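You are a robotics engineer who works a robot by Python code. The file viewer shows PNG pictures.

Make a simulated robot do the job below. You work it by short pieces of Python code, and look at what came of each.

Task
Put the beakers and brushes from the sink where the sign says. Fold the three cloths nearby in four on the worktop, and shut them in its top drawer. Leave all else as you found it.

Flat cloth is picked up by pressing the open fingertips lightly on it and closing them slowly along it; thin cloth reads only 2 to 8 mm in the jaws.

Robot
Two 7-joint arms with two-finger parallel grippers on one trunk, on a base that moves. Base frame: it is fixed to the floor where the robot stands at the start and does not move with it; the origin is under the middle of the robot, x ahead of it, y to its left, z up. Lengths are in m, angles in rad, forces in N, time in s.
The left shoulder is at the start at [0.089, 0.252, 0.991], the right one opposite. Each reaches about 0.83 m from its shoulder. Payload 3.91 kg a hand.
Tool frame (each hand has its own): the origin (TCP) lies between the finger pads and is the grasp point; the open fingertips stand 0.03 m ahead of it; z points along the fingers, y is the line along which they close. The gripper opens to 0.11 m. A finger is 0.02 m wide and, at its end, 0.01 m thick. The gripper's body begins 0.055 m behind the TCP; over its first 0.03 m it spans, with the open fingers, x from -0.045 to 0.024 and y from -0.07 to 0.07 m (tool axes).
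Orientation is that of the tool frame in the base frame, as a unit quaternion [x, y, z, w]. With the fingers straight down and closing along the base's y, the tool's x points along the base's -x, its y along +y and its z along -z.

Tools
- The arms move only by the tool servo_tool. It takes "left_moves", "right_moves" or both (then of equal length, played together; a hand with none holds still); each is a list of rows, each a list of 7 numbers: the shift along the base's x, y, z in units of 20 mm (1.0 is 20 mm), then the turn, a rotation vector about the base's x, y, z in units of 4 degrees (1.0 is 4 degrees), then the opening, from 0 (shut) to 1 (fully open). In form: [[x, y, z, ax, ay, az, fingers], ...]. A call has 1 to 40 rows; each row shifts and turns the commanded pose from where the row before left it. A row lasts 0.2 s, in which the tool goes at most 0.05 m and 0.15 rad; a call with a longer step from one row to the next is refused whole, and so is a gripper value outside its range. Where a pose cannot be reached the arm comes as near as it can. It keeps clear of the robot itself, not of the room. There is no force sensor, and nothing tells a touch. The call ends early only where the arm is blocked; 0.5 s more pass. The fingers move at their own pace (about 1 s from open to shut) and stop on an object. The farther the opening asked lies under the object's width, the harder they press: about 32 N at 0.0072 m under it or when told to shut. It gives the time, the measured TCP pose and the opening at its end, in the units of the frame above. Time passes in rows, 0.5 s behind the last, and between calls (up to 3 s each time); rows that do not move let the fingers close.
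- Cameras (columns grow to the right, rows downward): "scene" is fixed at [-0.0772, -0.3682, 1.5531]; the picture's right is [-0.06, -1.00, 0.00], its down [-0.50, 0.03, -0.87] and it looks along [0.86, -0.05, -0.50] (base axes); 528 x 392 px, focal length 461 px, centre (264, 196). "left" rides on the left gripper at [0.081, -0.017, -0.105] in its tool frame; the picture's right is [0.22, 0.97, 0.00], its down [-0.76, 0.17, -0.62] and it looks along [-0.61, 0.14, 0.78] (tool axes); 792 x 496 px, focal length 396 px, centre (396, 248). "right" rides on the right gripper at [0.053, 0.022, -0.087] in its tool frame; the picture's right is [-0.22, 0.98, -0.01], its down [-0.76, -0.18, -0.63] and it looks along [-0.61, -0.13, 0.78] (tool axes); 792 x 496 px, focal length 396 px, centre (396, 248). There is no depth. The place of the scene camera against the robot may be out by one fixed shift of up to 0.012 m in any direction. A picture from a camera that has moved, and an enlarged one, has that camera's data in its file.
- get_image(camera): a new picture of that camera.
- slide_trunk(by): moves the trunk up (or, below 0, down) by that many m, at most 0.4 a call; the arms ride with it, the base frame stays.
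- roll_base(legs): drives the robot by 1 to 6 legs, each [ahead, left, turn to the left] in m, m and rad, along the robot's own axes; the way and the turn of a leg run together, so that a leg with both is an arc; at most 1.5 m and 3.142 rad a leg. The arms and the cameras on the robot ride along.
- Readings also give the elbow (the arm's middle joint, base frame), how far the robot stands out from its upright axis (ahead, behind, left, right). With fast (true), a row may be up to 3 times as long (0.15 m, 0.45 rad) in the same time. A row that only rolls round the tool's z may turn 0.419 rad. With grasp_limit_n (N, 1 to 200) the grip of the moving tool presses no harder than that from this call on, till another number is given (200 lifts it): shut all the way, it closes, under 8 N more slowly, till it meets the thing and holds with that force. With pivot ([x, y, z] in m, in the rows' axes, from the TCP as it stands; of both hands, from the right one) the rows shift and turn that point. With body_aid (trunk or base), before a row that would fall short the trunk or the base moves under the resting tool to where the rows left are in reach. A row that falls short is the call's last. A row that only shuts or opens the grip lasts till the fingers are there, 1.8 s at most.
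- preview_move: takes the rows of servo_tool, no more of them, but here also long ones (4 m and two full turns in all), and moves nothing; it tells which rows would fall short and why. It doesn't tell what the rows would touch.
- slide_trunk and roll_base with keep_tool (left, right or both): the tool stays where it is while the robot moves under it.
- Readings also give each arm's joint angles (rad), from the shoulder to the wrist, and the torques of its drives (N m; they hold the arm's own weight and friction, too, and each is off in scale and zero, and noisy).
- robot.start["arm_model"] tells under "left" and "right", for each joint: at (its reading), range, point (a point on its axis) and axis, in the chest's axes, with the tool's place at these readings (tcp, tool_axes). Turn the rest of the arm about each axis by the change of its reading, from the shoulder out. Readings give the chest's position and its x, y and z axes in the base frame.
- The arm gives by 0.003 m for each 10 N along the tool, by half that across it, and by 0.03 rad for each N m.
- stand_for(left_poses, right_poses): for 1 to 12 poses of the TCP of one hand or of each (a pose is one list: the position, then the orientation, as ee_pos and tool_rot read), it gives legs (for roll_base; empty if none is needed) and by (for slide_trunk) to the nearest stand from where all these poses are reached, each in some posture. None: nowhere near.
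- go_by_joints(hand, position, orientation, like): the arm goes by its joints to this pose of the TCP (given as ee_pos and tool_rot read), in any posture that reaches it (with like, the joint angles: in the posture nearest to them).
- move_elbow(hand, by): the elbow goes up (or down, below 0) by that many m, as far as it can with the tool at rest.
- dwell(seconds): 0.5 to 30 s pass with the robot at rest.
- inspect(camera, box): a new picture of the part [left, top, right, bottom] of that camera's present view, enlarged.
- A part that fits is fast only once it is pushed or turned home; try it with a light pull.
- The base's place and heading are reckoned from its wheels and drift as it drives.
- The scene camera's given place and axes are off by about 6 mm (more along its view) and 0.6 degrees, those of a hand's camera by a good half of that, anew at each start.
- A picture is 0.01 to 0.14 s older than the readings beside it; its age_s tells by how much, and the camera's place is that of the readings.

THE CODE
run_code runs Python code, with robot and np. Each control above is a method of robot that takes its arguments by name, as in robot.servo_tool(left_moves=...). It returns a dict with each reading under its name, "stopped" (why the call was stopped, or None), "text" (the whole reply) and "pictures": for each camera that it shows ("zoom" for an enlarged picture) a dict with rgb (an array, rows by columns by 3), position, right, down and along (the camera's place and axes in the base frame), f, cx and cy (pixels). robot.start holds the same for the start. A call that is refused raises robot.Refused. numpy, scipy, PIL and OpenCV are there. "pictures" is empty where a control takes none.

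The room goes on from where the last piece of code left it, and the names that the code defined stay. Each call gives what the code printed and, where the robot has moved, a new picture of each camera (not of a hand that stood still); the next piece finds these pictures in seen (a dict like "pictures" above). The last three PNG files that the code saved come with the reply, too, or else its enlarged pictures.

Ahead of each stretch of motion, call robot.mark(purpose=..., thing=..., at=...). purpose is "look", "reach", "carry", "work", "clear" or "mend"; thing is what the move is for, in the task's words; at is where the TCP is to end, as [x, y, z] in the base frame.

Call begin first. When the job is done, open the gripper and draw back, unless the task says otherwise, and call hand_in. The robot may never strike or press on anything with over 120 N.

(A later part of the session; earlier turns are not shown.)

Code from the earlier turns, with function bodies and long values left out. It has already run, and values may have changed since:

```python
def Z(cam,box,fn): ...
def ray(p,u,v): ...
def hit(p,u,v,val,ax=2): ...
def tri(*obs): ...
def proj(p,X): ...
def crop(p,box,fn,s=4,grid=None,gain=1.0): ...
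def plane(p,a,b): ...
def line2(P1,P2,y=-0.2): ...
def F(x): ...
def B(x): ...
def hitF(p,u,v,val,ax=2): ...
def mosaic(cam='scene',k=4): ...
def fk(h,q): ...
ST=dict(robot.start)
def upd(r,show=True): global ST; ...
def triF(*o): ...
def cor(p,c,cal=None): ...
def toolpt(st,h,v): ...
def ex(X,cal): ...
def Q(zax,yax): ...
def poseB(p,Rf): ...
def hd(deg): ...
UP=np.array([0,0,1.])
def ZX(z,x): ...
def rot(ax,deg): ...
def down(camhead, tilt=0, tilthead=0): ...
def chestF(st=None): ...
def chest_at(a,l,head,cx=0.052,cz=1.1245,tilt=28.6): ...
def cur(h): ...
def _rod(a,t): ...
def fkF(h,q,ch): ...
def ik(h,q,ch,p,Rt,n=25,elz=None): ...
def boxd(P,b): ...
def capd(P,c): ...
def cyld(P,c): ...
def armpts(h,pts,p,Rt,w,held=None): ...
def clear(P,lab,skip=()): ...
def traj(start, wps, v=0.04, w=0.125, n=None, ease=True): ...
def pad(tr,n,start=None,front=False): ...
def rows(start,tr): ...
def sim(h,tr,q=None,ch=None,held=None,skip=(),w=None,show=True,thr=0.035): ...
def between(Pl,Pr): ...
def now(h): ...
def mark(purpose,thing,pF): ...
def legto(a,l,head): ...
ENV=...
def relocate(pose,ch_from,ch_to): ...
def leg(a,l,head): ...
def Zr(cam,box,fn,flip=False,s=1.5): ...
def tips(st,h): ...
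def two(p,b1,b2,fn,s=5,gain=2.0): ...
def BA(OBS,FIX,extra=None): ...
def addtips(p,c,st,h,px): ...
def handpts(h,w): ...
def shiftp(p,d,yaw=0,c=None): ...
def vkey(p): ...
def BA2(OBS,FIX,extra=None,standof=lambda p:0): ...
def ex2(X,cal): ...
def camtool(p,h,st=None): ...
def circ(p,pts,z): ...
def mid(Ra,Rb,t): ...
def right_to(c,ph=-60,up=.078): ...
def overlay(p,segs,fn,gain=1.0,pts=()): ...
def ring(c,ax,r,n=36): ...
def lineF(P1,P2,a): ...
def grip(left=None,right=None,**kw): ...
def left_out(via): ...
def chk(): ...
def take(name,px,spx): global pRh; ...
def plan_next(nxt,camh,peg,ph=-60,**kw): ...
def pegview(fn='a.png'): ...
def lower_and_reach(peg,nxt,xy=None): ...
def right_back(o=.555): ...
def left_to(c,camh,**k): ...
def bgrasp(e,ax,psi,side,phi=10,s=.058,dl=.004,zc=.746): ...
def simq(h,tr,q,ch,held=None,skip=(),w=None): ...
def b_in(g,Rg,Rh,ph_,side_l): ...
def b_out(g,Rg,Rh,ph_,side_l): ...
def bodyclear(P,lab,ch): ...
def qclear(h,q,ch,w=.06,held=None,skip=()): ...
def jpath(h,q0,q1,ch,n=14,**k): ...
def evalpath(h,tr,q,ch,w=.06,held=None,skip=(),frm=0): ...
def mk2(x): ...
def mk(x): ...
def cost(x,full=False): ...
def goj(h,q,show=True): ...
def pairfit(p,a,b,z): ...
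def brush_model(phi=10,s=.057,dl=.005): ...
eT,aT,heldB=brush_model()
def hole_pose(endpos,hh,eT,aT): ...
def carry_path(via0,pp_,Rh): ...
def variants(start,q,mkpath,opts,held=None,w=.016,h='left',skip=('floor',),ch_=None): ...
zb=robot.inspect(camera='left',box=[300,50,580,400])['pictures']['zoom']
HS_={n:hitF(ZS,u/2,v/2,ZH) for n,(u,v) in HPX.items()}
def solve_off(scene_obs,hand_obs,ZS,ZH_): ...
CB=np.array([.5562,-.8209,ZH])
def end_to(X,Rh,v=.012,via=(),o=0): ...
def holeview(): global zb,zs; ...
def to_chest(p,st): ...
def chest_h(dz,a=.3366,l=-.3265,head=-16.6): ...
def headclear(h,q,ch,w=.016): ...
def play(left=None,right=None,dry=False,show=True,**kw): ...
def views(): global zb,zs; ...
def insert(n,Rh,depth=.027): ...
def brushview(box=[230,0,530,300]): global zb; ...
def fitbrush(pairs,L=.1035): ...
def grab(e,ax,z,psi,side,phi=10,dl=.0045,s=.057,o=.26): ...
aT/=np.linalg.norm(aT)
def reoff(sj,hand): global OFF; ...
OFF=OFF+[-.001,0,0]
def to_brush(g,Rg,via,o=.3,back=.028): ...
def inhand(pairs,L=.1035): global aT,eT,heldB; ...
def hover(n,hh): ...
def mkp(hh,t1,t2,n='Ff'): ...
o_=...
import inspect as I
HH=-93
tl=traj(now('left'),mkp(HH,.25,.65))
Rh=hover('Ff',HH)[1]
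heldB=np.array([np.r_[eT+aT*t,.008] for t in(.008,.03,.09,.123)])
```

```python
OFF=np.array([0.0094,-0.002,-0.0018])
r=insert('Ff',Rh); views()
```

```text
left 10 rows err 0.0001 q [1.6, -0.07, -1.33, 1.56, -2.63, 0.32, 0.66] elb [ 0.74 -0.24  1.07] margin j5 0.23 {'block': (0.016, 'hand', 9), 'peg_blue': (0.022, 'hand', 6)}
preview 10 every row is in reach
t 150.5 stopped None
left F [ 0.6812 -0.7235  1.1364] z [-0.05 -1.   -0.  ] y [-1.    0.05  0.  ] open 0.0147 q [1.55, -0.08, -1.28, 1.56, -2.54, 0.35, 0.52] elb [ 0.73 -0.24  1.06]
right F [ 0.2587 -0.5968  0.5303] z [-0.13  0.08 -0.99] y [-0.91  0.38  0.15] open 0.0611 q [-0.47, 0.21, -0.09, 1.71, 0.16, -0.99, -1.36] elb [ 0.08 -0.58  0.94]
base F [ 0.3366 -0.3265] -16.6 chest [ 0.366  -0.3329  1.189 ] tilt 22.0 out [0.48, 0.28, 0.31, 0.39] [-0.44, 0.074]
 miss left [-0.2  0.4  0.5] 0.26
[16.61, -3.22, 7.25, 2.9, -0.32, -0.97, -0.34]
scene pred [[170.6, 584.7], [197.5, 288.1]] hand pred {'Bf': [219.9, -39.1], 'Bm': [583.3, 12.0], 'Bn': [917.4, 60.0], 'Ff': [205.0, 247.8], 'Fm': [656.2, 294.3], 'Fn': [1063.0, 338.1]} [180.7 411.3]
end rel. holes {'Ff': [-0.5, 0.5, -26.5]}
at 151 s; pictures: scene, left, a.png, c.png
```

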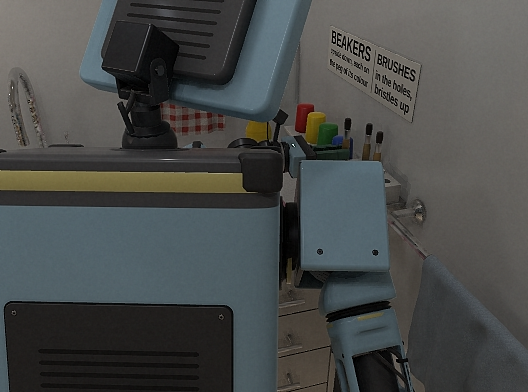

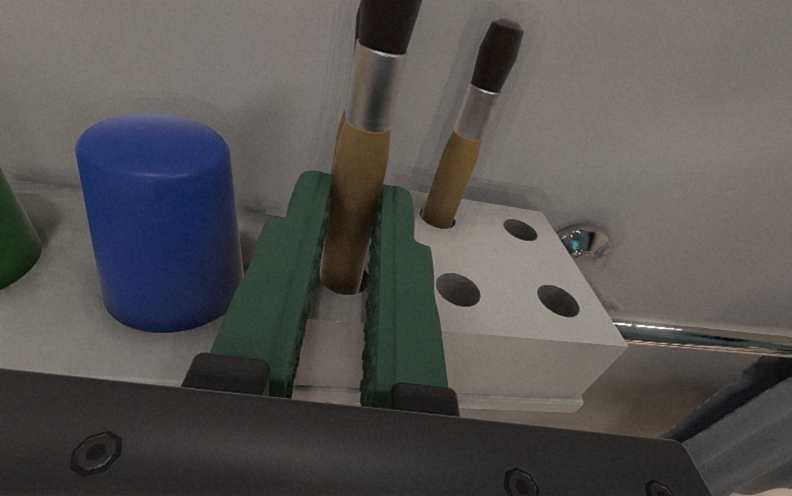

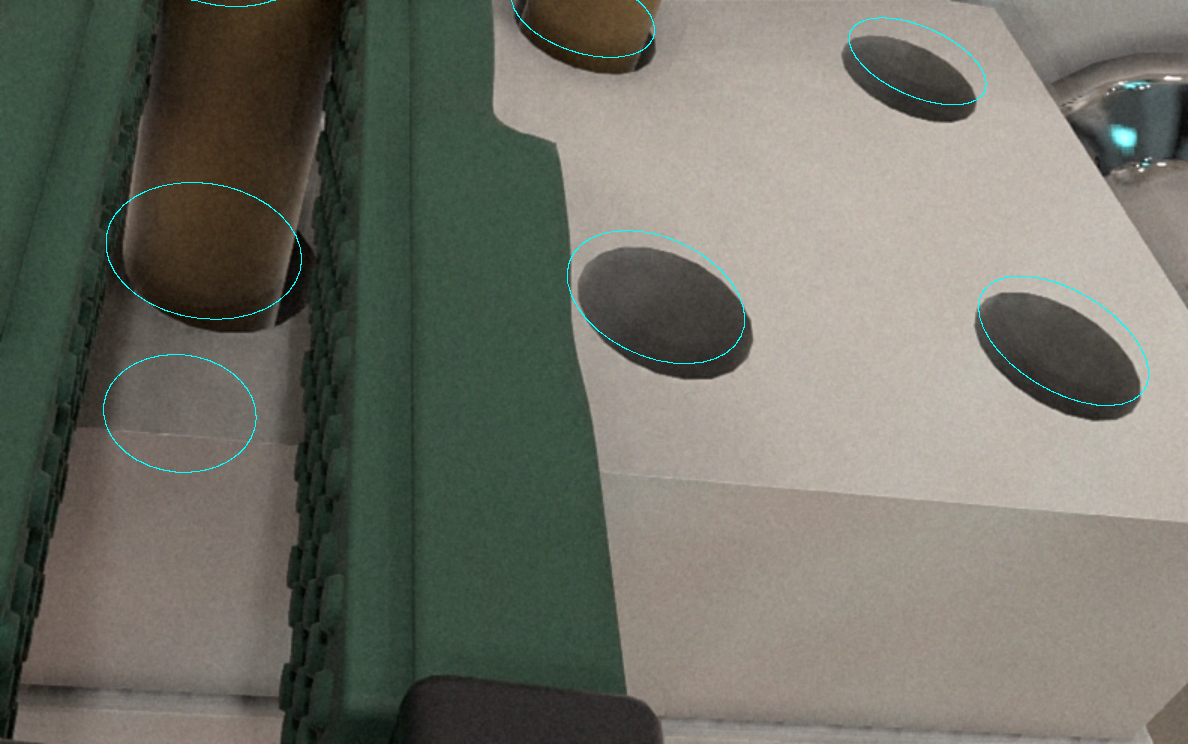

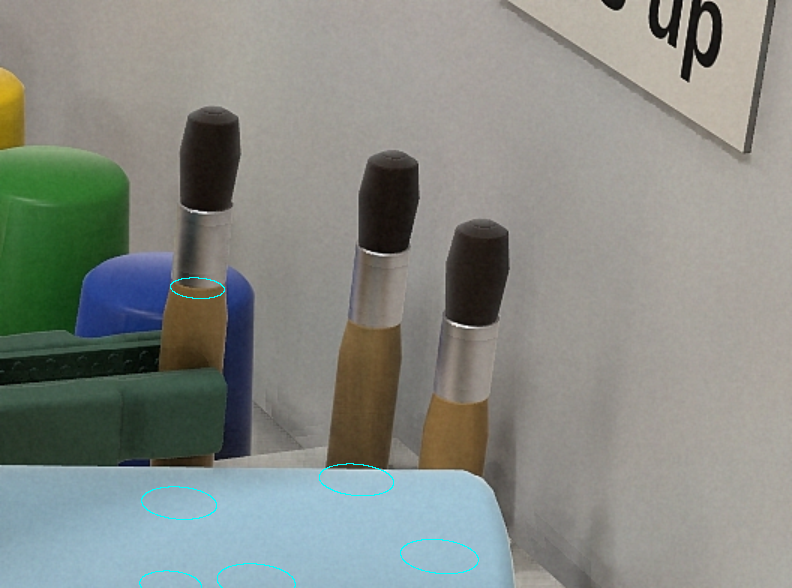

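```python
print(ENV['brush_Bm'] if not callable(ENV['brush_Bm']) else ENV['brush_Bm'])
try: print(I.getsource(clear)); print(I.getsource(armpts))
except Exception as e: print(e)
g,Rg=bgrasp([.893,-.216],[1,.02],14,[0,1],phi=4)
print(g,Rg.round(2))
def mk(t1,t2,t3):
    return to_brush(g,Rg,[([.74,-.47,1.10],t1),([.82,-.24,1.02],t2),([.92,-.185,.885],t3)])
st=(now('left')[0],now('left')[1],.25)
o_=variants(st,ST['left_joint angles'],mk,[(.3,.75,.97),(.2,.65,.95),(.4,.85,1.)],w=.033)
```

```text
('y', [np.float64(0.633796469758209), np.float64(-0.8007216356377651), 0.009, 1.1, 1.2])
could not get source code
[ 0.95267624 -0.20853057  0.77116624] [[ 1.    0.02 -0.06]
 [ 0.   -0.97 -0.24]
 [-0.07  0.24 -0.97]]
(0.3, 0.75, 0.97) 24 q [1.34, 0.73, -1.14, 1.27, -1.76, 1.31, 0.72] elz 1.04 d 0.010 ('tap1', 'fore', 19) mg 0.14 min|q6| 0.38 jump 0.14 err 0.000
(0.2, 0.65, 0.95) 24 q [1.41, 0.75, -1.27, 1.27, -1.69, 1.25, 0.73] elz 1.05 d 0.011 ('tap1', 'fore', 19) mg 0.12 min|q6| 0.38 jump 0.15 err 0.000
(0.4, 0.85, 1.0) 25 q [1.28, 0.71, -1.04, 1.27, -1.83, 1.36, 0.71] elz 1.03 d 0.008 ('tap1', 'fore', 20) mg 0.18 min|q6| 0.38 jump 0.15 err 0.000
at 151 s; pictures: none, as the robot has not moved
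```

```python
print({k:ENV[k] for k in ENV if k.startswith('tap')})
def prof(tr,q,names=('tap1','righttop','front','floor'),w=.033,held=None,h='left'):
    q=np.array(q);ch=chestF()
    for i,(p_,Rt,o) in enumerate(tr):
        q,e,pts=ik(h,q,ch,p_,Rt,n=8);P,lab=armpts(h,pts,p_,Rt,w,held);c=clear(P,lab,())
        print(i,p_.round(3),q.round(2),'wr',pts[5].round(2),{n:(round(float(c[n][0]),3),c[n][1]) for n in names if c[n][0]<.06})
prof(o_[0][2][12:],evalpath('left',o_[0][2][:12],ST['left_joint angles'],chestF())['q'])
```

```text
{'tap1': ('c', [(0.953, -0.062, 1.125), (0.953, -0.062, 1.19), 0.017]), 'tap2': ('c', [(0.953, -0.062, 1.19), (0.99, -0.062, 1.25), 0.016]), 'tap3': ('c', [(0.99, -0.062, 1.25), (1.09, -0.062, 1.27), 0.016]), 'tap4': ('c', [(1.147, -0.062, 0.91), (1.147, -0.062, 1.2), 0.025]), 'tap5': ('c', [(1.145, -0.128, 0.95), (1.145, -0.128, 1.08), 0.02])}
0 [ 0.784 -0.313  1.058] [ 1.41  1.   -0.91  2.36 -1.87  1.12  1.02] wr [ 0.74 -0.18  1.19] {}
1 [ 0.795 -0.284  1.047] [ 1.41  1.07 -0.91  2.33 -1.78  1.16  1.01] wr [ 0.76 -0.17  1.19] {}
2 [ 0.807 -0.258  1.034] [ 1.41  1.11 -0.92  2.28 -1.72  1.21  1.  ] wr [ 0.77 -0.15  1.19] {}
3 [ 0.823 -0.237  1.017] [ 1.4   1.12 -0.93  2.21 -1.68  1.26  0.99] wr [ 0.8  -0.14  1.18] {}
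4 [ 0.843 -0.219  0.993] [ 1.4   1.11 -0.96  2.1  -1.66  1.31  0.97] wr [ 0.82 -0.14  1.16] {'righttop': (0.058, 'hand')}
5 [ 0.866 -0.205  0.966] [ 1.39  1.07 -1.    1.98 -1.66  1.36  0.95] wr [ 0.85 -0.13  1.14] {'tap1': (0.047, 'fore'), 'righttop': (0.04, 'hand')}
6 [ 0.888 -0.194  0.936] [ 1.39  1.03 -1.03  1.85 -1.67  1.39  0.92] wr [ 0.88 -0.13  1.12] {'tap1': (0.023, 'fore'), 'righttop': (0.03, 'hand')}
7 [ 0.909 -0.186  0.905] [ 1.38  0.97 -1.06  1.7  -1.69  1.4   0.88] wr [ 0.91 -0.13  1.09] {'tap1': (0.01, 'fore'), 'righttop': (0.038, 'hand')}
8 [ 0.927 -0.185  0.872] [ 1.37  0.9  -1.09  1.57 -1.71  1.39  0.83] wr [ 0.93 -0.14  1.05] {'tap1': (0.015, 'fore'), 'righttop': (0.04, 'hand')}
9 [ 0.941 -0.191  0.837] [ 1.35  0.83 -1.12  1.43 -1.74  1.36  0.78] wr [ 0.95 -0.14  1.02] {'tap1': (0.036, 'fore'), 'righttop': (0.027, 'hand')}
10 [ 0.951 -0.198  0.81 ] [ 1.34  0.76 -1.14  1.32 -1.76  1.33  0.75] wr [ 0.96 -0.15  0.99] {'tap1': (0.054, 'fore'), 'righttop': (0.019, 'hand'), 'front': (0.056, 'elbow'), 'floor': (0.039, 'hand')}
11 [ 0.954 -0.202  0.798] [ 1.34  0.73 -1.14  1.27 -1.76  1.31  0.72] wr [ 0.97 -0.16  0.98] {'righttop': (0.015, 'hand'), 'front': (0.051, 'elbow'), 'floor': (0.027, 'hand')}
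at 151 s; pictures: none, as the robot has not moved
```

```python
def mk(t1,t2,t3,a3=.86,z3=.89):
    return to_brush(g,Rg,[([.735,-.47,1.10],t1),([.805,-.24,1.01],t2),([a3,-.18,z3],t3),([.925,-.19,.825],1)])
o_=variants(st,ST['left_joint angles'],mk,[(.3,.75,.97),(.4,.85,1.),(.4,.85,1.,.87,.885),(.45,.9,1.,.855,.9)],w=.033)
prof(o_[1][2][10:],evalpath('left',o_[1][2][:10],ST['left_joint angles'],chestF())['q'])
```

```text
(0.3, 0.75, 0.97) 24 q [1.33, 0.73, -1.12, 1.27, -1.77, 1.32, 0.72] elz 1.04 d 0.015 ('righttop', 'hand', 23) mg 0.11 min|q6| 0.38 jump 0.18 err 0.000
(0.4, 0.85, 1.0) 25 q [1.27, 0.71, -1.03, 1.27, -1.83, 1.37, 0.71] elz 1.02 d 0.015 ('righttop', 'hand', 24) mg 0.16 min|q6| 0.38 jump 0.18 err 0.000
(0.4, 0.85, 1.0, 0.87, 0.885) 25 q [1.27, 0.71, -1.03, 1.27, -1.83, 1.37, 0.71] elz 1.02 d 0.015 ('righttop', 'hand', 24) mg 0.16 min|q6| 0.38 jump 0.17 err 0.000
(0.45, 0.9, 1.0, 0.855, 0.9) 26 q [1.25, 0.7, -0.98, 1.27, -1.86, 1.39, 0.7] elz 1.02 d 0.015 ('righttop', 'hand', 25) mg 0.19 min|q6| 0.38 jump 0.17 err 0.000
0 [ 0.748 -0.423  1.087] [ 1.43  0.61 -0.94  2.34 -2.16  1.26  1.13] wr [ 0.7  -0.28  1.2 ] {}
1 [ 0.756 -0.391  1.078] [ 1.43  0.68 -0.9   2.35 -2.06  1.31  1.16] wr [ 0.71 -0.25  1.2 ] {}
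2 [ 0.764 -0.359  1.069] [ 1.42  0.76 -0.87  2.35 -1.97  1.35  1.19] wr [ 0.72 -0.23  1.21] {}
3 [ 0.772 -0.328  1.058] [ 1.41  0.84 -0.85  2.34 -1.88  1.39  1.2 ] wr [ 0.74 -0.21  1.21] {}
4 [ 0.781 -0.297  1.045] [ 1.39  0.91 -0.84  2.32 -1.8   1.43  1.2 ] wr [ 0.75 -0.2   1.2 ] {}
5 [ 0.792 -0.267  1.029] [ 1.37  0.97 -0.83  2.27 -1.73  1.46  1.19] wr [ 0.77 -0.18  1.2 ] {}
6 [ 0.806 -0.238  1.008] [ 1.34  1.02 -0.84  2.21 -1.69  1.48  1.17] wr [ 0.79 -0.16  1.18] {}
7 [ 0.819 -0.215  0.98 ] [ 1.31  1.05 -0.87  2.13 -1.69  1.5   1.15] wr [ 0.81 -0.15  1.16] {'righttop': (0.046, 'hand')}
8 [ 0.832 -0.197  0.947] [ 1.27  1.05 -0.9   2.04 -1.7   1.5   1.12] wr [ 0.84 -0.14  1.13] {'righttop': (0.032, 'hand')}
9 [ 0.847 -0.184  0.913] [ 1.24  1.03 -0.94  1.94 -1.72  1.49  1.07] wr [ 0.86 -0.14  1.1 ] {'tap1': (0.051, 'fore'), 'righttop': (0.042, 'hand')}
10 [ 0.867 -0.18   0.88 ] [ 1.22  0.98 -0.97  1.82 -1.76  1.46  1.  ] wr [ 0.88 -0.13  1.06] {'tap1': (0.046, 'fore'), 'righttop': (0.045, 'hand')}
11 [ 0.895 -0.184  0.852] [ 1.23  0.91 -0.99  1.67 -1.79  1.43  0.91] wr [ 0.91 -0.14  1.04] {'tap1': (0.046, 'fore'), 'righttop': (0.033, 'hand'), 'front': (0.058, 'elbow')}
12 [ 0.924 -0.19   0.826] [ 1.24  0.82 -1.01  1.49 -1.81  1.4   0.82] wr [ 0.94 -0.14  1.01] {'tap1': (0.053, 'fore'), 'righttop': (0.027, 'hand'), 'front': (0.047, 'elbow'), 'floor': (0.054, 'hand')}
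13 [ 0.945 -0.197  0.807] [ 1.26  0.75 -1.02  1.34 -1.83  1.38  0.75] wr [ 0.96 -0.15  0.99] {'righttop': (0.02, 'hand'), 'front': (0.04, 'elbow'), 'floor': (0.035, 'hand')}
14 [ 0.954 -0.202  0.798] [ 1.27  0.71 -1.03  1.27 -1.83  1.37  0.71] wr [ 0.97 -0.16  0.98] {'righttop': (0.015, 'hand'), 'front': (0.037, 'elbow'), 'floor': (0.027, 'hand')}
at 151 s; pictures: none, as the robot has not moved
```

```python
mark('clear','brush',now('left')[0]); grip(.25)
ENV['brush_Ff']=('y',[HS_['Ff'][0]+OFF[0],HS_['Ff'][1]+OFF[1],.009,1.1,1.2])
tl=traj(now('left'),mk(.4,.85,1.))
if 'every' in play(tl,dry=True):
    mark('reach','brush',g); r=play(tl); brushview()
```

```text
t 151.3 stopped None
left F [ 0.682  -0.7232  1.1359] z [-0.06 -1.   -0.  ] y [-1.    0.06  0.  ] open 0.0277 q [1.55, -0.08, -1.28, 1.56, -2.54, 0.34, 0.52] elb [ 0.73 -0.24  1.06]
right F [ 0.259  -0.5967  0.5303] z [-0.13  0.08 -0.99] y [-0.91  0.38  0.15] open 0.0611 q [-0.47, 0.21, -0.09, 1.71, 0.16, -0.99, -1.36] elb [ 0.08 -0.58  0.94]
base F [ 0.3366 -0.3265] -16.6 chest [ 0.3663 -0.3328  1.1889] tilt 22.0 out [0.48, 0.28, 0.31, 0.39] [-0.44, 0.074]
 miss left [ 0.8  0.2 -0.5] 0.1
preview 25 every row is in reach
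t 156.9 stopped None
left F [ 0.9544 -0.2018  0.7985] z [-0.07 -0.24 -0.97] y [ 0.02 -0.97  0.24] open 0.0317 q [1.28, 0.71, -1.04, 1.27, -1.83, 1.37, 0.71] elb [0.72 0.03 1.02]
right F [ 0.259  -0.5967  0.5303] z [-0.13  0.08 -0.99] y [-0.91  0.38  0.15] open 0.0611 q [-0.47, 0.21, -0.09, 1.71, 0.16, -0.99, -1.36] elb [ 0.08 -0.58  0.94]
base F [ 0.3366 -0.3265] -16.6 chest [ 0.3662 -0.3328  1.1891] tilt 22.0 out [0.65, 0.28, 0.52, 0.39] [-0.44, 0.074]
 miss left [-0.1 -0.1  0.2] 0.38
at 157 s; pictures: scene, left, a.png
```

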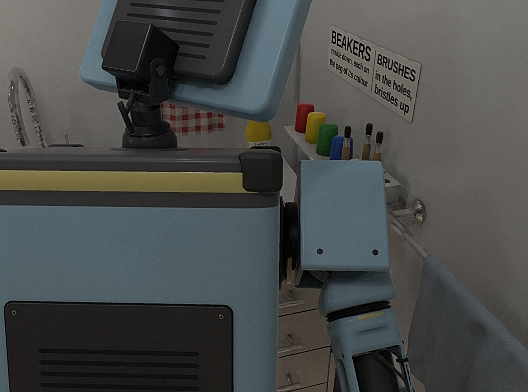

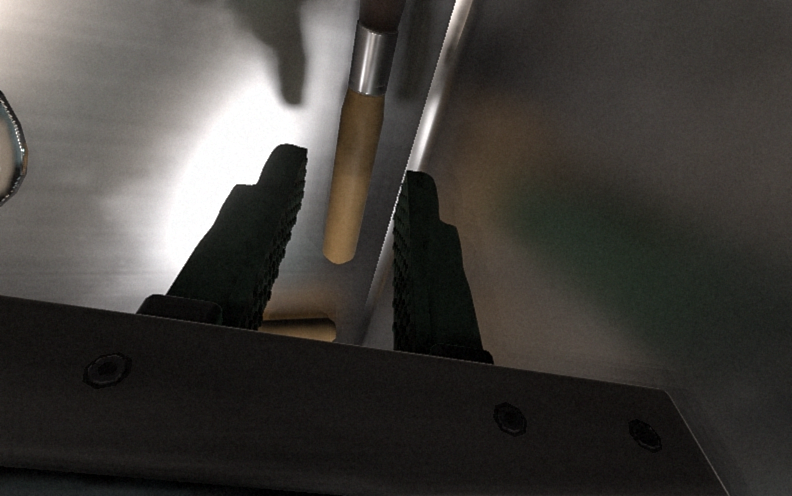

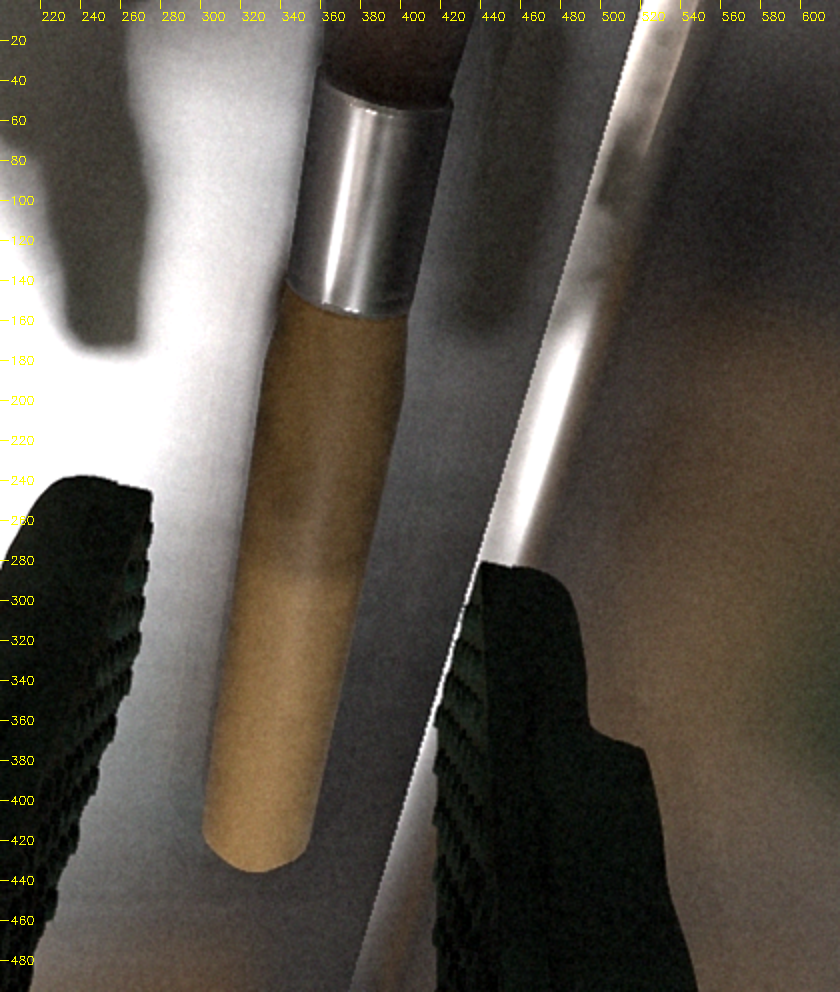

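```python
e,ax,z=fitbrush([((358.5,35),(426,49)),((343,141),(404.5,153)),((301,415),(354,423))])
zf=robot.inspect(camera='left',box=[240,280,400,380])['pictures']['zoom'];crop(zf,(0,0,792,496),'b.png',1.5,40,2.0)
PL=cor(seen['left'],'left')
print([hitF(PL,u,v,.746).round(3) for u,v in[(335,331),(262,327)]],[hitF(PL,u,v,.739).round(3) for u,v in[(455,0),(362,343)]])
```

```text
z 0.7428 end [ 0.8896 -0.2163  0.7428] ax [1.    0.019 0.   ] dia [0.0133, 0.0133, 0.0159] ferrule 0.0208
Traceback (most recent call last):
  File "code113", line 2, in <module>
    zf=robot.inspect(camera='left',box=[240,280,400,380])['pictures']['zoom'];crop(zf,(0,0,792,496),'b.png',1.5,40,2.0)
                                                                              ~~~~^^^^^^^^^^^^^^^^^^^^^^^^^^^^^^^^^^^^^
  File "code3", line 20, in crop
    im=Image.fromarray(a).crop(box); im=im.resize((im.width*s,im.height*s),Image.BICUBIC)
                                        ~~~~~~~~~^^^^^^^^^^^^^^^^^^^^^^^^^^^^^^^^^^^^^^^^
TypeError: 'float' object cannot be interpreted as an integer
at 157 s; pictures: 343_zoom.png
```

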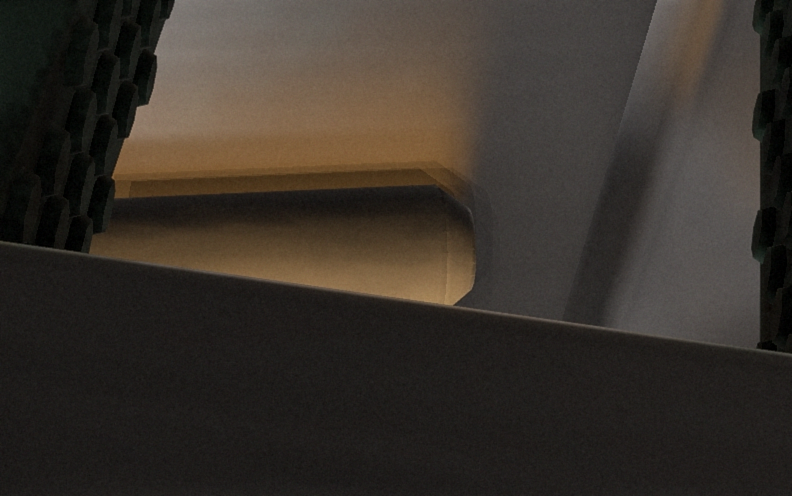

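```python
ZF=cor(zf,'left');PL=cor(seen['left'],'left')
print([hitF(ZF,u,v,.743).round(4) for u,v in[(474,248),(435,185),(120,198),(452,305)]],[hitF(PL,u,v,.736).round(3) for u,v in[(455,0),(362,343)]])
mark('reach','brush',bgrasp(e,ax,14,[0,1],phi=4,s=.057,dl=.0045,zc=z)[0])
r=grab(e,ax,z+.0005,14,[0,1],phi=4,dl=.0035)
```

```text
[array([ 0.8275, -0.2237,  0.743 ]), array([ 0.8409, -0.2172,  0.743 ]), array([ 0.8411, -0.1821,  0.743 ]), array([ 0.8152, -0.2225,  0.743 ])] [array([ 1.007, -0.24 ,  0.736]), array([ 0.8  , -0.246,  0.736])]
left 6 rows err 0.0000 q [1.24, 0.68, -1.05, 1.23, -1.85, 1.31, 0.7] elb [0.72 0.02 1.01] margin j6 0.65 {'front': (0.026, 'elbow', 3), 'backtop': (0.025, 'hand', 0), 'righttop': (0.008, 'hand', 3), 'floor': (-0.002, 'hand', 3)}
t 158.7 stopped None
left F [ 0.949  -0.2059  0.7715] z [-0.06 -0.24 -0.97] y [ 0.02 -0.97  0.24] open 0.0147 q [1.24, 0.68, -1.05, 1.24, -1.85, 1.31, 0.7] elb [0.72 0.02 1.01]
right F [ 0.2587 -0.5965  0.5303] z [-0.13  0.08 -0.99] y [-0.91  0.38  0.15] open 0.0611 q [-0.47, 0.21, -0.09, 1.71, 0.16, -0.99, -1.36] elb [ 0.08 -0.58  0.94]
base F [ 0.3366 -0.3264] -16.6 chest [ 0.3656 -0.3325  1.1891] tilt 22.0 out [0.64, 0.28, 0.52, 0.39] [-0.44, 0.074]
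 miss left [0.7 2.8 2.6] 0.38
[14.31, 1.67, 4.55, 3.98, 0.77, -1.22, -0.35]
at 159 s; pictures: scene, left, a.png
```

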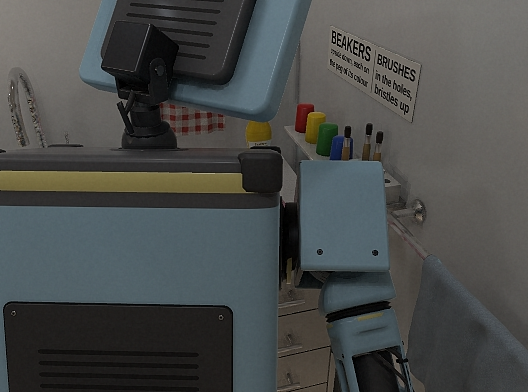

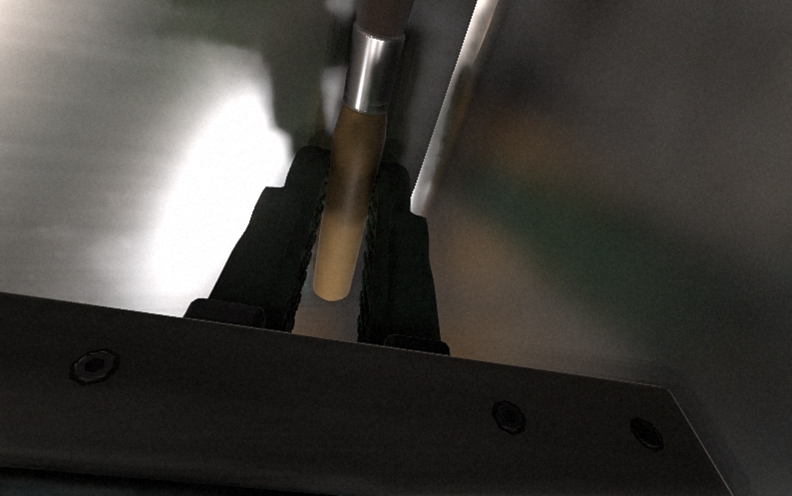

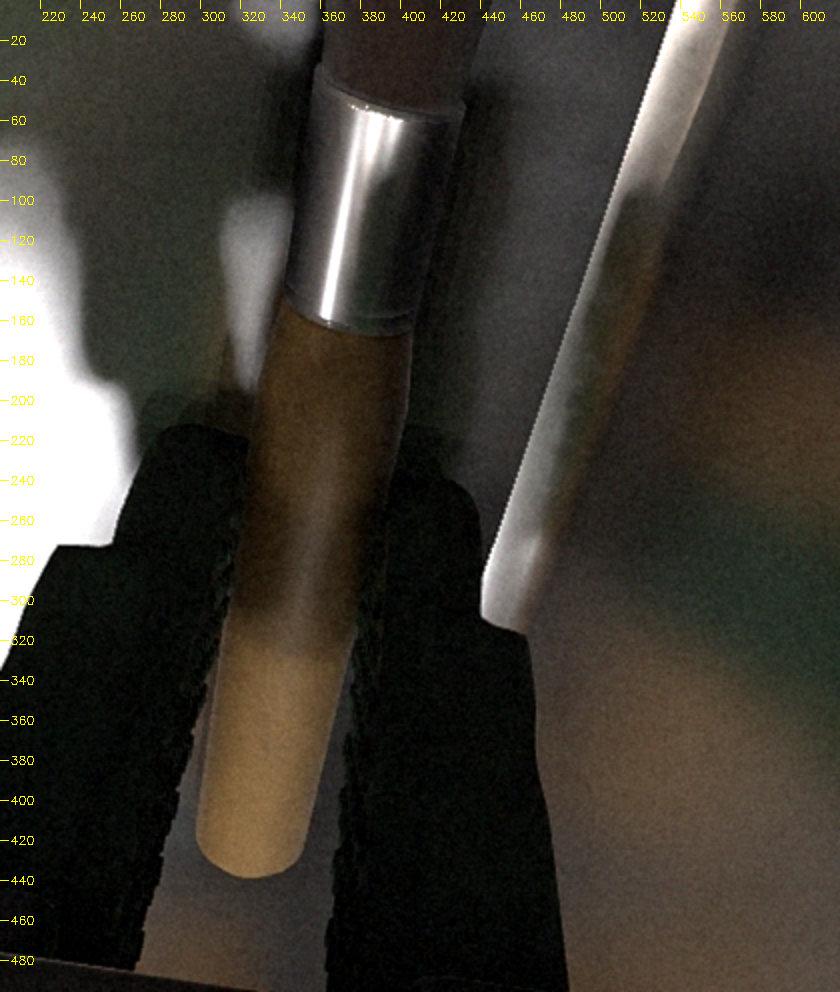

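```python
inhand([((357.5,34),(432,50)),((342,146),(407,160)),((298,415),(351,422))])
def mkp(hh,t1,t2,n='Fm'):
    ph_,Rh=hover(n,hh);p0,Rg,_=now('left')
    return [(p0-Rg[:,2]*.02+[0,.003,0],Rg,0),(np.array([.915,-.185,.828]),Rg,0),(np.array([.86,-.175,.89]),mid(Rg,Rh,.0),0),(np.array([.80,-.235,1.02]),mid(Rg,Rh,t1),0),(np.array([.71,-.47,1.12]),mid(Rg,Rh,t2),0),(ph_-Rh[:,2]*(.06 if n[0]=='F' else .1)+UP*.005,Rh,0),(ph_,Rh,0)]
o_=variants(now('left'),ST['left_joint angles'],mkp,[(-93,.2,.65,'Fm'),(-90,.2,.65,'Fm'),(-93,.2,.65,'Bn'),(-97,.2,.65,'Bn'),(-93,.2,.65,'Fn')],held=heldB)
```

```text
z 0.7416 end [ 0.8886 -0.2144  0.7416] ax [1.    0.014 0.   ] dia [0.0136, 0.0134, 0.0157] ferrule 0.0209
eT [-0.0584 -0.0003  0.0347] aT [ 0.998  0.009 -0.065] depth in pads -0.0009
(-93, 0.2, 0.65, 'Fm') 25 q [1.6, -0.11, -1.2, 1.74, -2.56, 0.62, 0.6] elz 1.08 d 0.017 ('block', 'hand', 24) mg 0.10 min|q6| 0.62 jump 0.19 err 0.000
(-90, 0.2, 0.65, 'Fm') 25 q [1.6, -0.12, -1.21, 1.76, -2.67, 0.67, 0.71] elz 1.08 d 0.017 ('block', 'hand', 24) mg 0.09 min|q6| 0.67 jump 0.18 err 0.000
(-93, 0.2, 0.65, 'Bn') 26 q [1.61, -0.29, -1.24, 1.6, -2.69, 0.63, 0.69] elz 1.09 d 0.017 ('block', 'hand', 25) mg 0.11 min|q6| 0.63 jump 0.19 err 0.000
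(-97, 0.2, 0.65, 'Bn') 26 q [1.61, -0.28, -1.23, 1.57, -2.53, 0.57, 0.54] elz 1.09 d 0.017 ('block', 'hand', 25) mg 0.12 min|q6| 0.57 jump 0.19 err 0.000
(-93, 0.2, 0.65, 'Fn') 25 q [1.57, -0.17, -1.23, 1.81, -2.7, 0.72, 0.72] elz 1.07 d 0.017 ('block', 'hand', 24) mg 0.11 min|q6| 0.72 jump 0.19 err 0.000
at 159 s; pictures: none, as the robot has not moved
```

```python
eT[2]-=.0015
HH=-95
tl=traj(now('left'),mkp(HH,.25,.68,'Bn')); Rh=hover('Bn',HH)[1]
sim('left',tl,held=heldB,w=.016,skip=('floor',))
if 'every' in play(tl,dry=True):
    mark('carry','brush',tl[-1][0]); r=play(tl); views()
```

```text
left 26 rows err 0.0000 q [1.6, -0.29, -1.22, 1.57, -2.61, 0.6, 0.59] elb [ 0.7  -0.3   1.08] margin j4 0.10 {'backtop': (0.027, 'hand', 0), 'righttop': (0.019, 'hand', 0), 'block': (0.017, 'hand', 25), 'brush_Bm': (0.023, 'hand', 25)}
preview 26 every row is in reach
t 164.3 stopped None
left F [ 0.5891 -0.7592  1.1854] z [-0.09 -0.99 -0.07] y [-1.    0.09 -0.  ] open 0.0147 q [1.6, -0.3, -1.23, 1.56, -2.6, 0.59, 0.59] elb [ 0.7  -0.3   1.08]
right F [ 0.2588 -0.5968  0.5302] z [-0.13  0.08 -0.99] y [-0.91  0.38  0.15] open 0.0611 q [-0.47, 0.21, -0.09, 1.71, 0.16, -0.99, -1.36] elb [ 0.08 -0.58  0.94]
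base F [ 0.3366 -0.3265] -16.6 chest [ 0.3663 -0.3329  1.1889] tilt 22.0 out [0.42, 0.28, 0.32, 0.39] [-0.44, 0.074]
 miss left [-1.  -3.4 -2.2] 0.5
scene pred [[493.9, 571.9], [539.9, 245.0]] hand pred {'Bf': [-664.0, 357.3], 'Bm': [-225.9, 378.9], 'Bn': [169.8, 399.7], 'Ff': [-895.5, 803.7], 'Fm': [-335.8, 799.6], 'Fn': [157.3, 798.9]} [195.1 378.4]
end rel. holes {'Bn': [-1.0, 12.7, 17.7]}
at 164 s; pictures: scene, left, a.png, c.png
```

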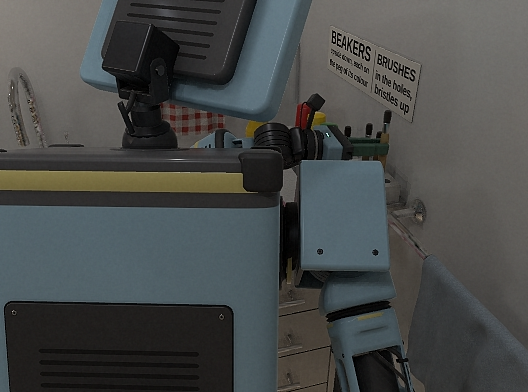

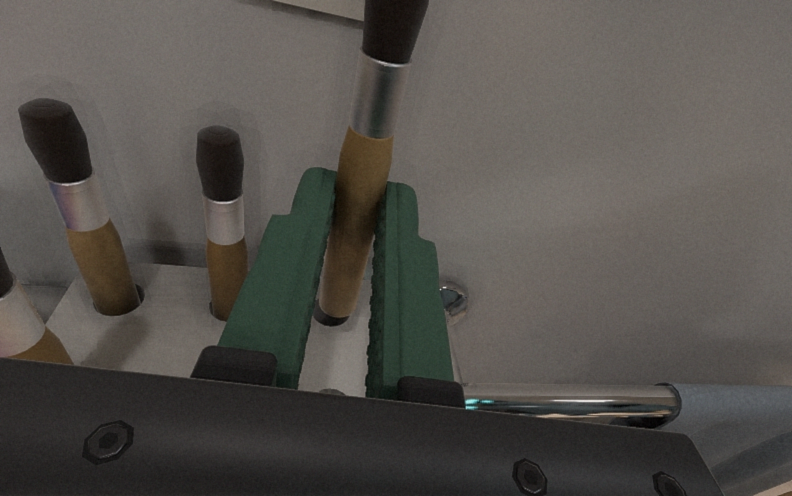

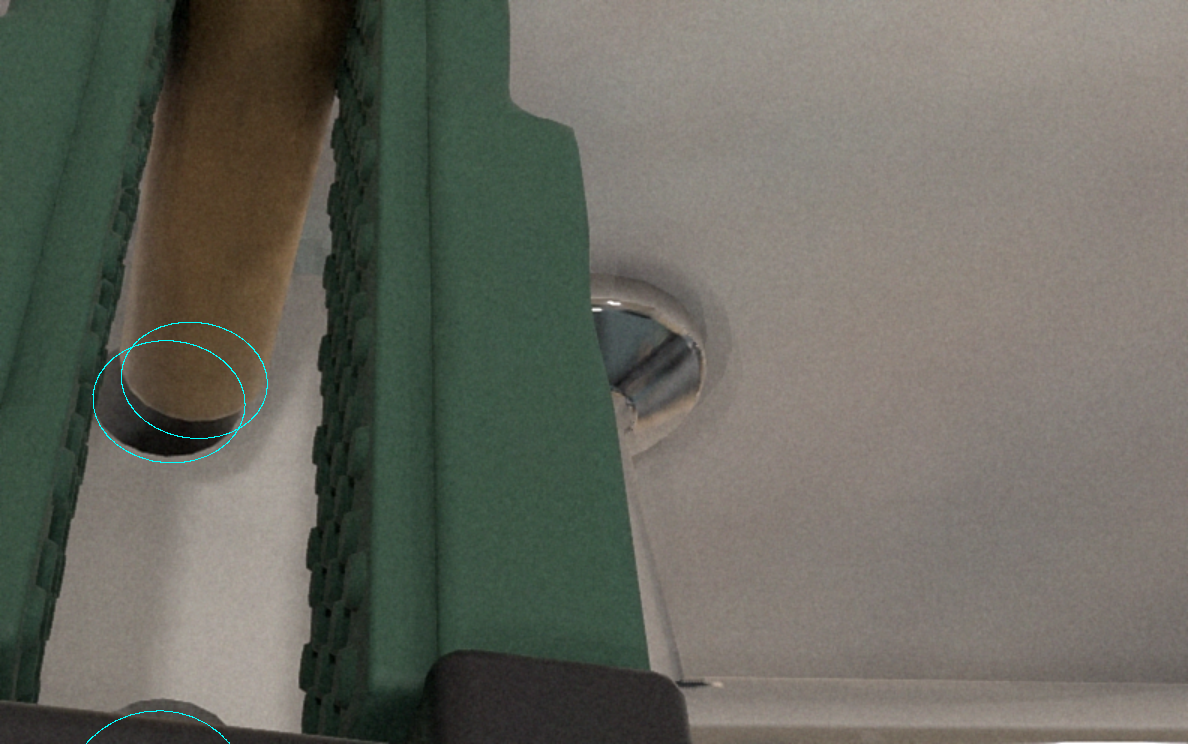

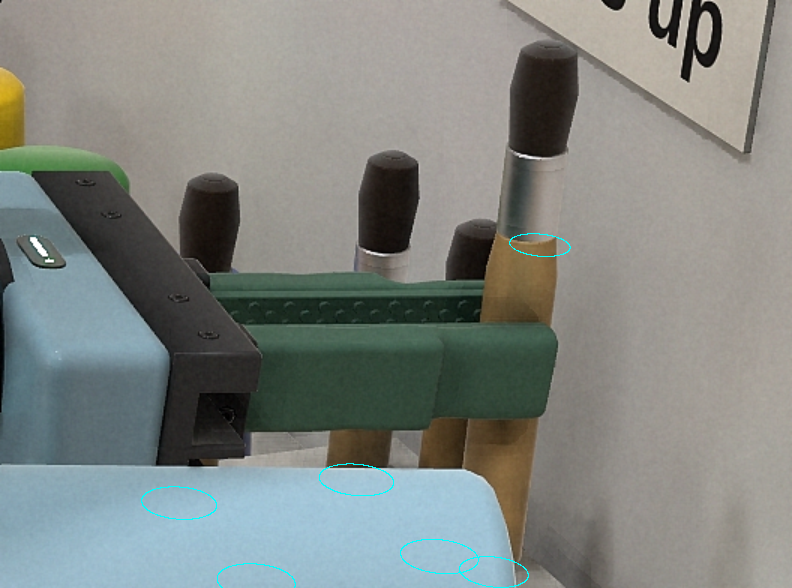

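```python
reoff([(.0865,(527,238))],{'Bn':(169,394),'Fn':(160,788)})
views()
zz=robot.inspect(camera='left',box=[60,150,460,400])['pictures']['zoom'];pl,Rl,_=cur('left')
overlay(cor(zz,'left'),sum([ring(HS_[n]+OFF,UP,.0094) for n in HS_],[])+ring(pl+Rl@(eT+aT*.003),Rl@aT,.008),'b.png',1.5)
```

```text
OFF [ 0.0094 -0.002  -0.0018] -> [ 0.009  -0.0047 -0.0039] [ 0.8 -0.3  0.4 -0.2  0.  -0.8  0.4 -0.2 -0.2]
scene pred [[483.8, 564.8], [529.3, 237.1]] hand pred {'Bf': [-645.4, 350.1], 'Bm': [-216.3, 371.7], 'Bn': [172.1, 392.5], 'Ff': [-866.5, 783.8], 'Fm': [-321.3, 781.1], 'Fn': [160.4, 781.6]} [195.1 378.4]
end rel. holes {'Bn': [-0.6, 15.4, 19.8], 'Fn': [-0.7, -34.7, 19.8]}
at 164 s; pictures: a.png, c.png, b.png
```

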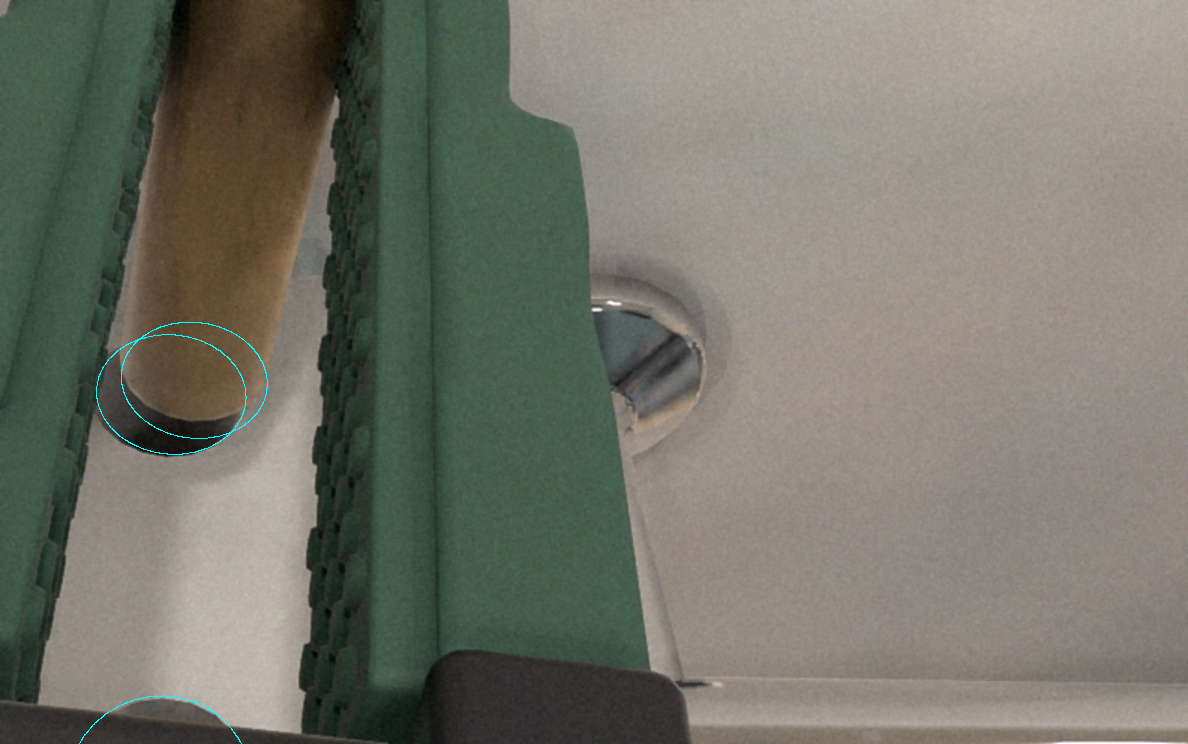

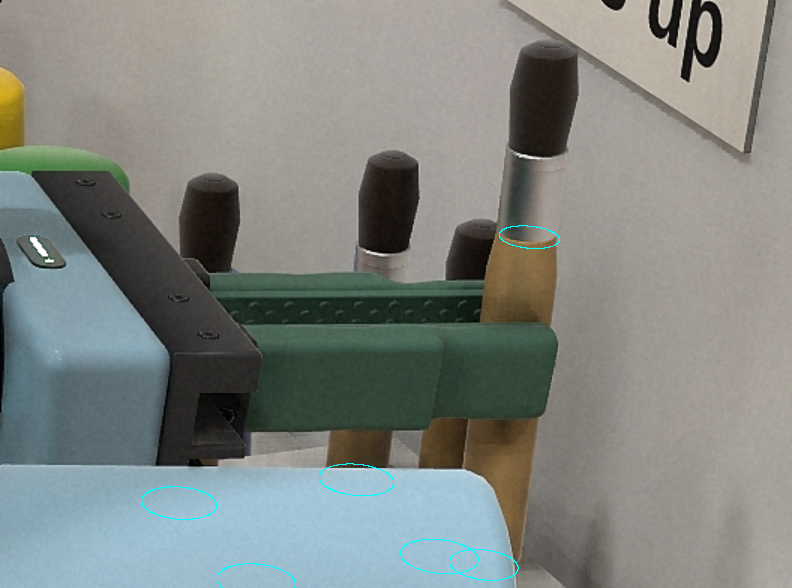

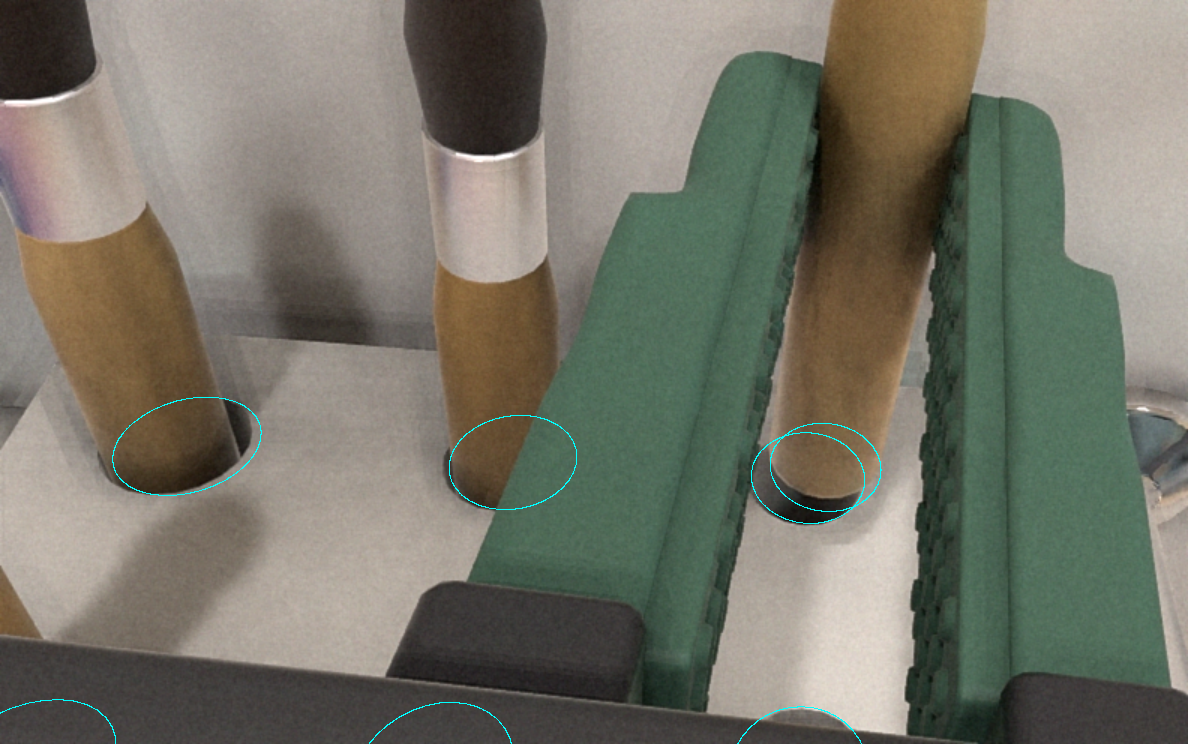

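```python
print(now('left')[0],cur('left')[0],ST['left_joint torques'])
r=insert('Bn',Rh)
```

```text
[ 0.58905939 -0.75922937  1.1854    ] [ 0.58905939 -0.75922937  1.1854    ] [15.38, -4.74, 6.9, 4.01, -0.14, -1.04, -0.41]
left 10 rows err 0.0001 q [1.51, -0.32, -1.28, 1.49, -2.68, 0.51, 0.57] elb [ 0.69 -0.3   1.06] margin j2 0.07 {'wallR': (0.024, 'hand', 2), 'shelf': (0.029, 'hand', 9), 'block': (0.008, 'hand', 9), 'brush_Bm': (0.02, 'hand', 2), 'brush_Ff': (0.03, 'hand', 4)}
preview 10 every row is in reach
t 167.0 stopped None
left F [ 0.59   -0.7737  1.1386] z [-0.09 -0.99 -0.07] y [-1.    0.09 -0.  ] open 0.0147 q [1.55, -0.3, -1.32, 1.49, -2.71, 0.49, 0.66] elb [ 0.69 -0.3   1.07]
right F [ 0.259  -0.5967  0.5303] z [-0.13  0.08 -0.99] y [-0.91  0.38  0.15] open 0.0611 q [-0.47, 0.21, -0.09, 1.71, 0.16, -0.99, -1.36] elb [ 0.08 -0.58  0.94]
base F [ 0.3366 -0.3265] -16.6 chest [ 0.3663 -0.3329  1.1888] tilt 22.0 out [0.42, 0.28, 0.32, 0.39] [-0.44, 0.074]
 miss left [0.4 0.9 0. ] 0.16
[14.63, -5.67, 7.4, 3.94, -0.27, -1.0, -0.31]
at 167 s; pictures: scene, left
```

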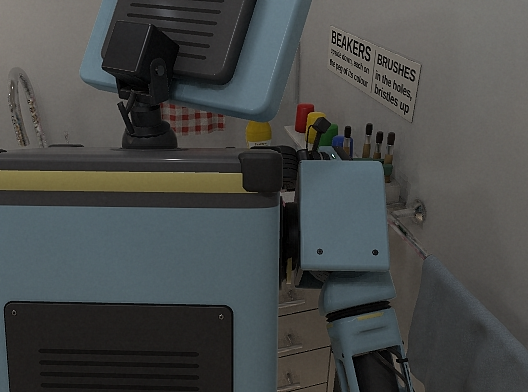

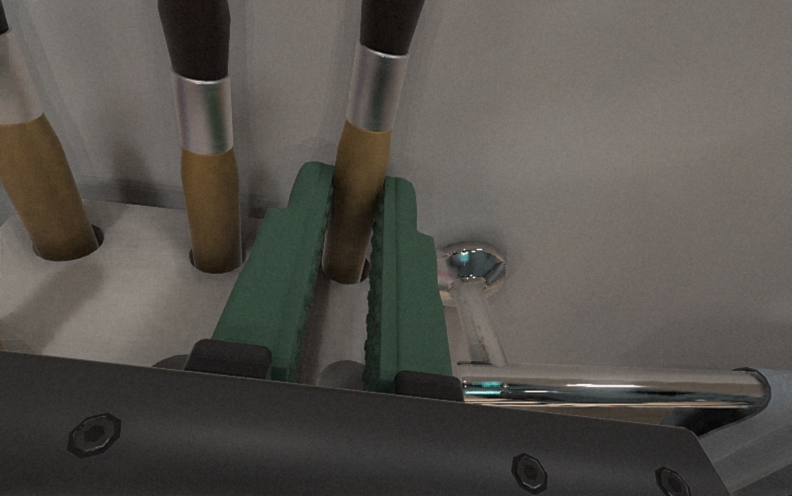

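```python
ENV['brush_Bn']=('y',[HS_['Bn'][0]+OFF[0],HS_['Bn'][1]+OFF[1],.009,1.1,1.2])
st=(now('left')[0],now('left')[1],.25)
def mk(psi,phi,t1,t2,t3):
    g,Rg=bgrasp([.8275,-.2237],[0,1],psi,[1,0],phi=phi,zc=.744)
    p0,Rh_,o0=st
    # turn the long way round if needed: via camera heading 0
    Rm=down(10,20,-60)
    return [(p0-Rh_[:,2]*.11+UP*.008,Rh_,o0),(np.array([.68,-.47,1.11]),mid(Rh_,Rm,t1),.3),(np.array([.775,-.27,1.03]),mid(Rm,Rg,t2),.3),(np.array([.825,-.165,.92]),mid(Rm,Rg,t3),.3),(g-Rg[:,2]*.028,Rg,.3)]
o_=variants(st,ST['left_joint angles'],mk,[(0,6,.6,.3,.9),(-6,6,.6,.3,.9),(8,6,.6,.3,.9),(0,6,.8,.5,.97),(0,10,.8,.5,.97)],w=.033,skip=('floor','brush_Bn'))
```

```text
(0, 6, 0.6, 0.3, 0.9) 34 q [0.79, 0.86, -0.66, 1.9, -2.17, 1.57, 2.54] elz 0.98 d -0.009 ('front', 'elbow', 33) mg 0.03 min|q6| 0.54 jump 0.17 err 0.000
(-6, 6, 0.6, 0.3, 0.9) 34 q [0.71, 0.87, -0.62, 1.99, -2.28, 1.53, 2.57] elz 0.97 d -0.014 ('front', 'elbow', 33) mg 0.03 min|q6| 0.54 jump 0.16 err 0.000
(8, 6, 0.6, 0.3, 0.9) 34 q [0.89, 0.84, -0.72, 1.77, -2.02, 1.63, 2.5] elz 0.99 d -0.002 ('front', 'elbow', 33) mg 0.04 min|q6| 0.54 jump 0.17 err 0.000
(0, 6, 0.8, 0.5, 0.97) 35 q [0.89, 0.92, -0.8, 1.9, -2.11, 1.49, 2.59] elz 1.00 d 0.013 ('front', 'elbow', 34) mg 0.03 min|q6| 0.54 jump 0.17 err 0.000
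(0, 10, 0.8, 0.5, 0.97) 35 q [0.81, 0.94, -0.72, 1.9, -2.07, 1.44, 2.54] elz 1.00 d 0.010 ('lefttop', 'elbow', 34) mg 0.04 min|q6| 0.54 jump 0.17 err 0.000
at 167 s; pictures: none, as the robot has not moved
```

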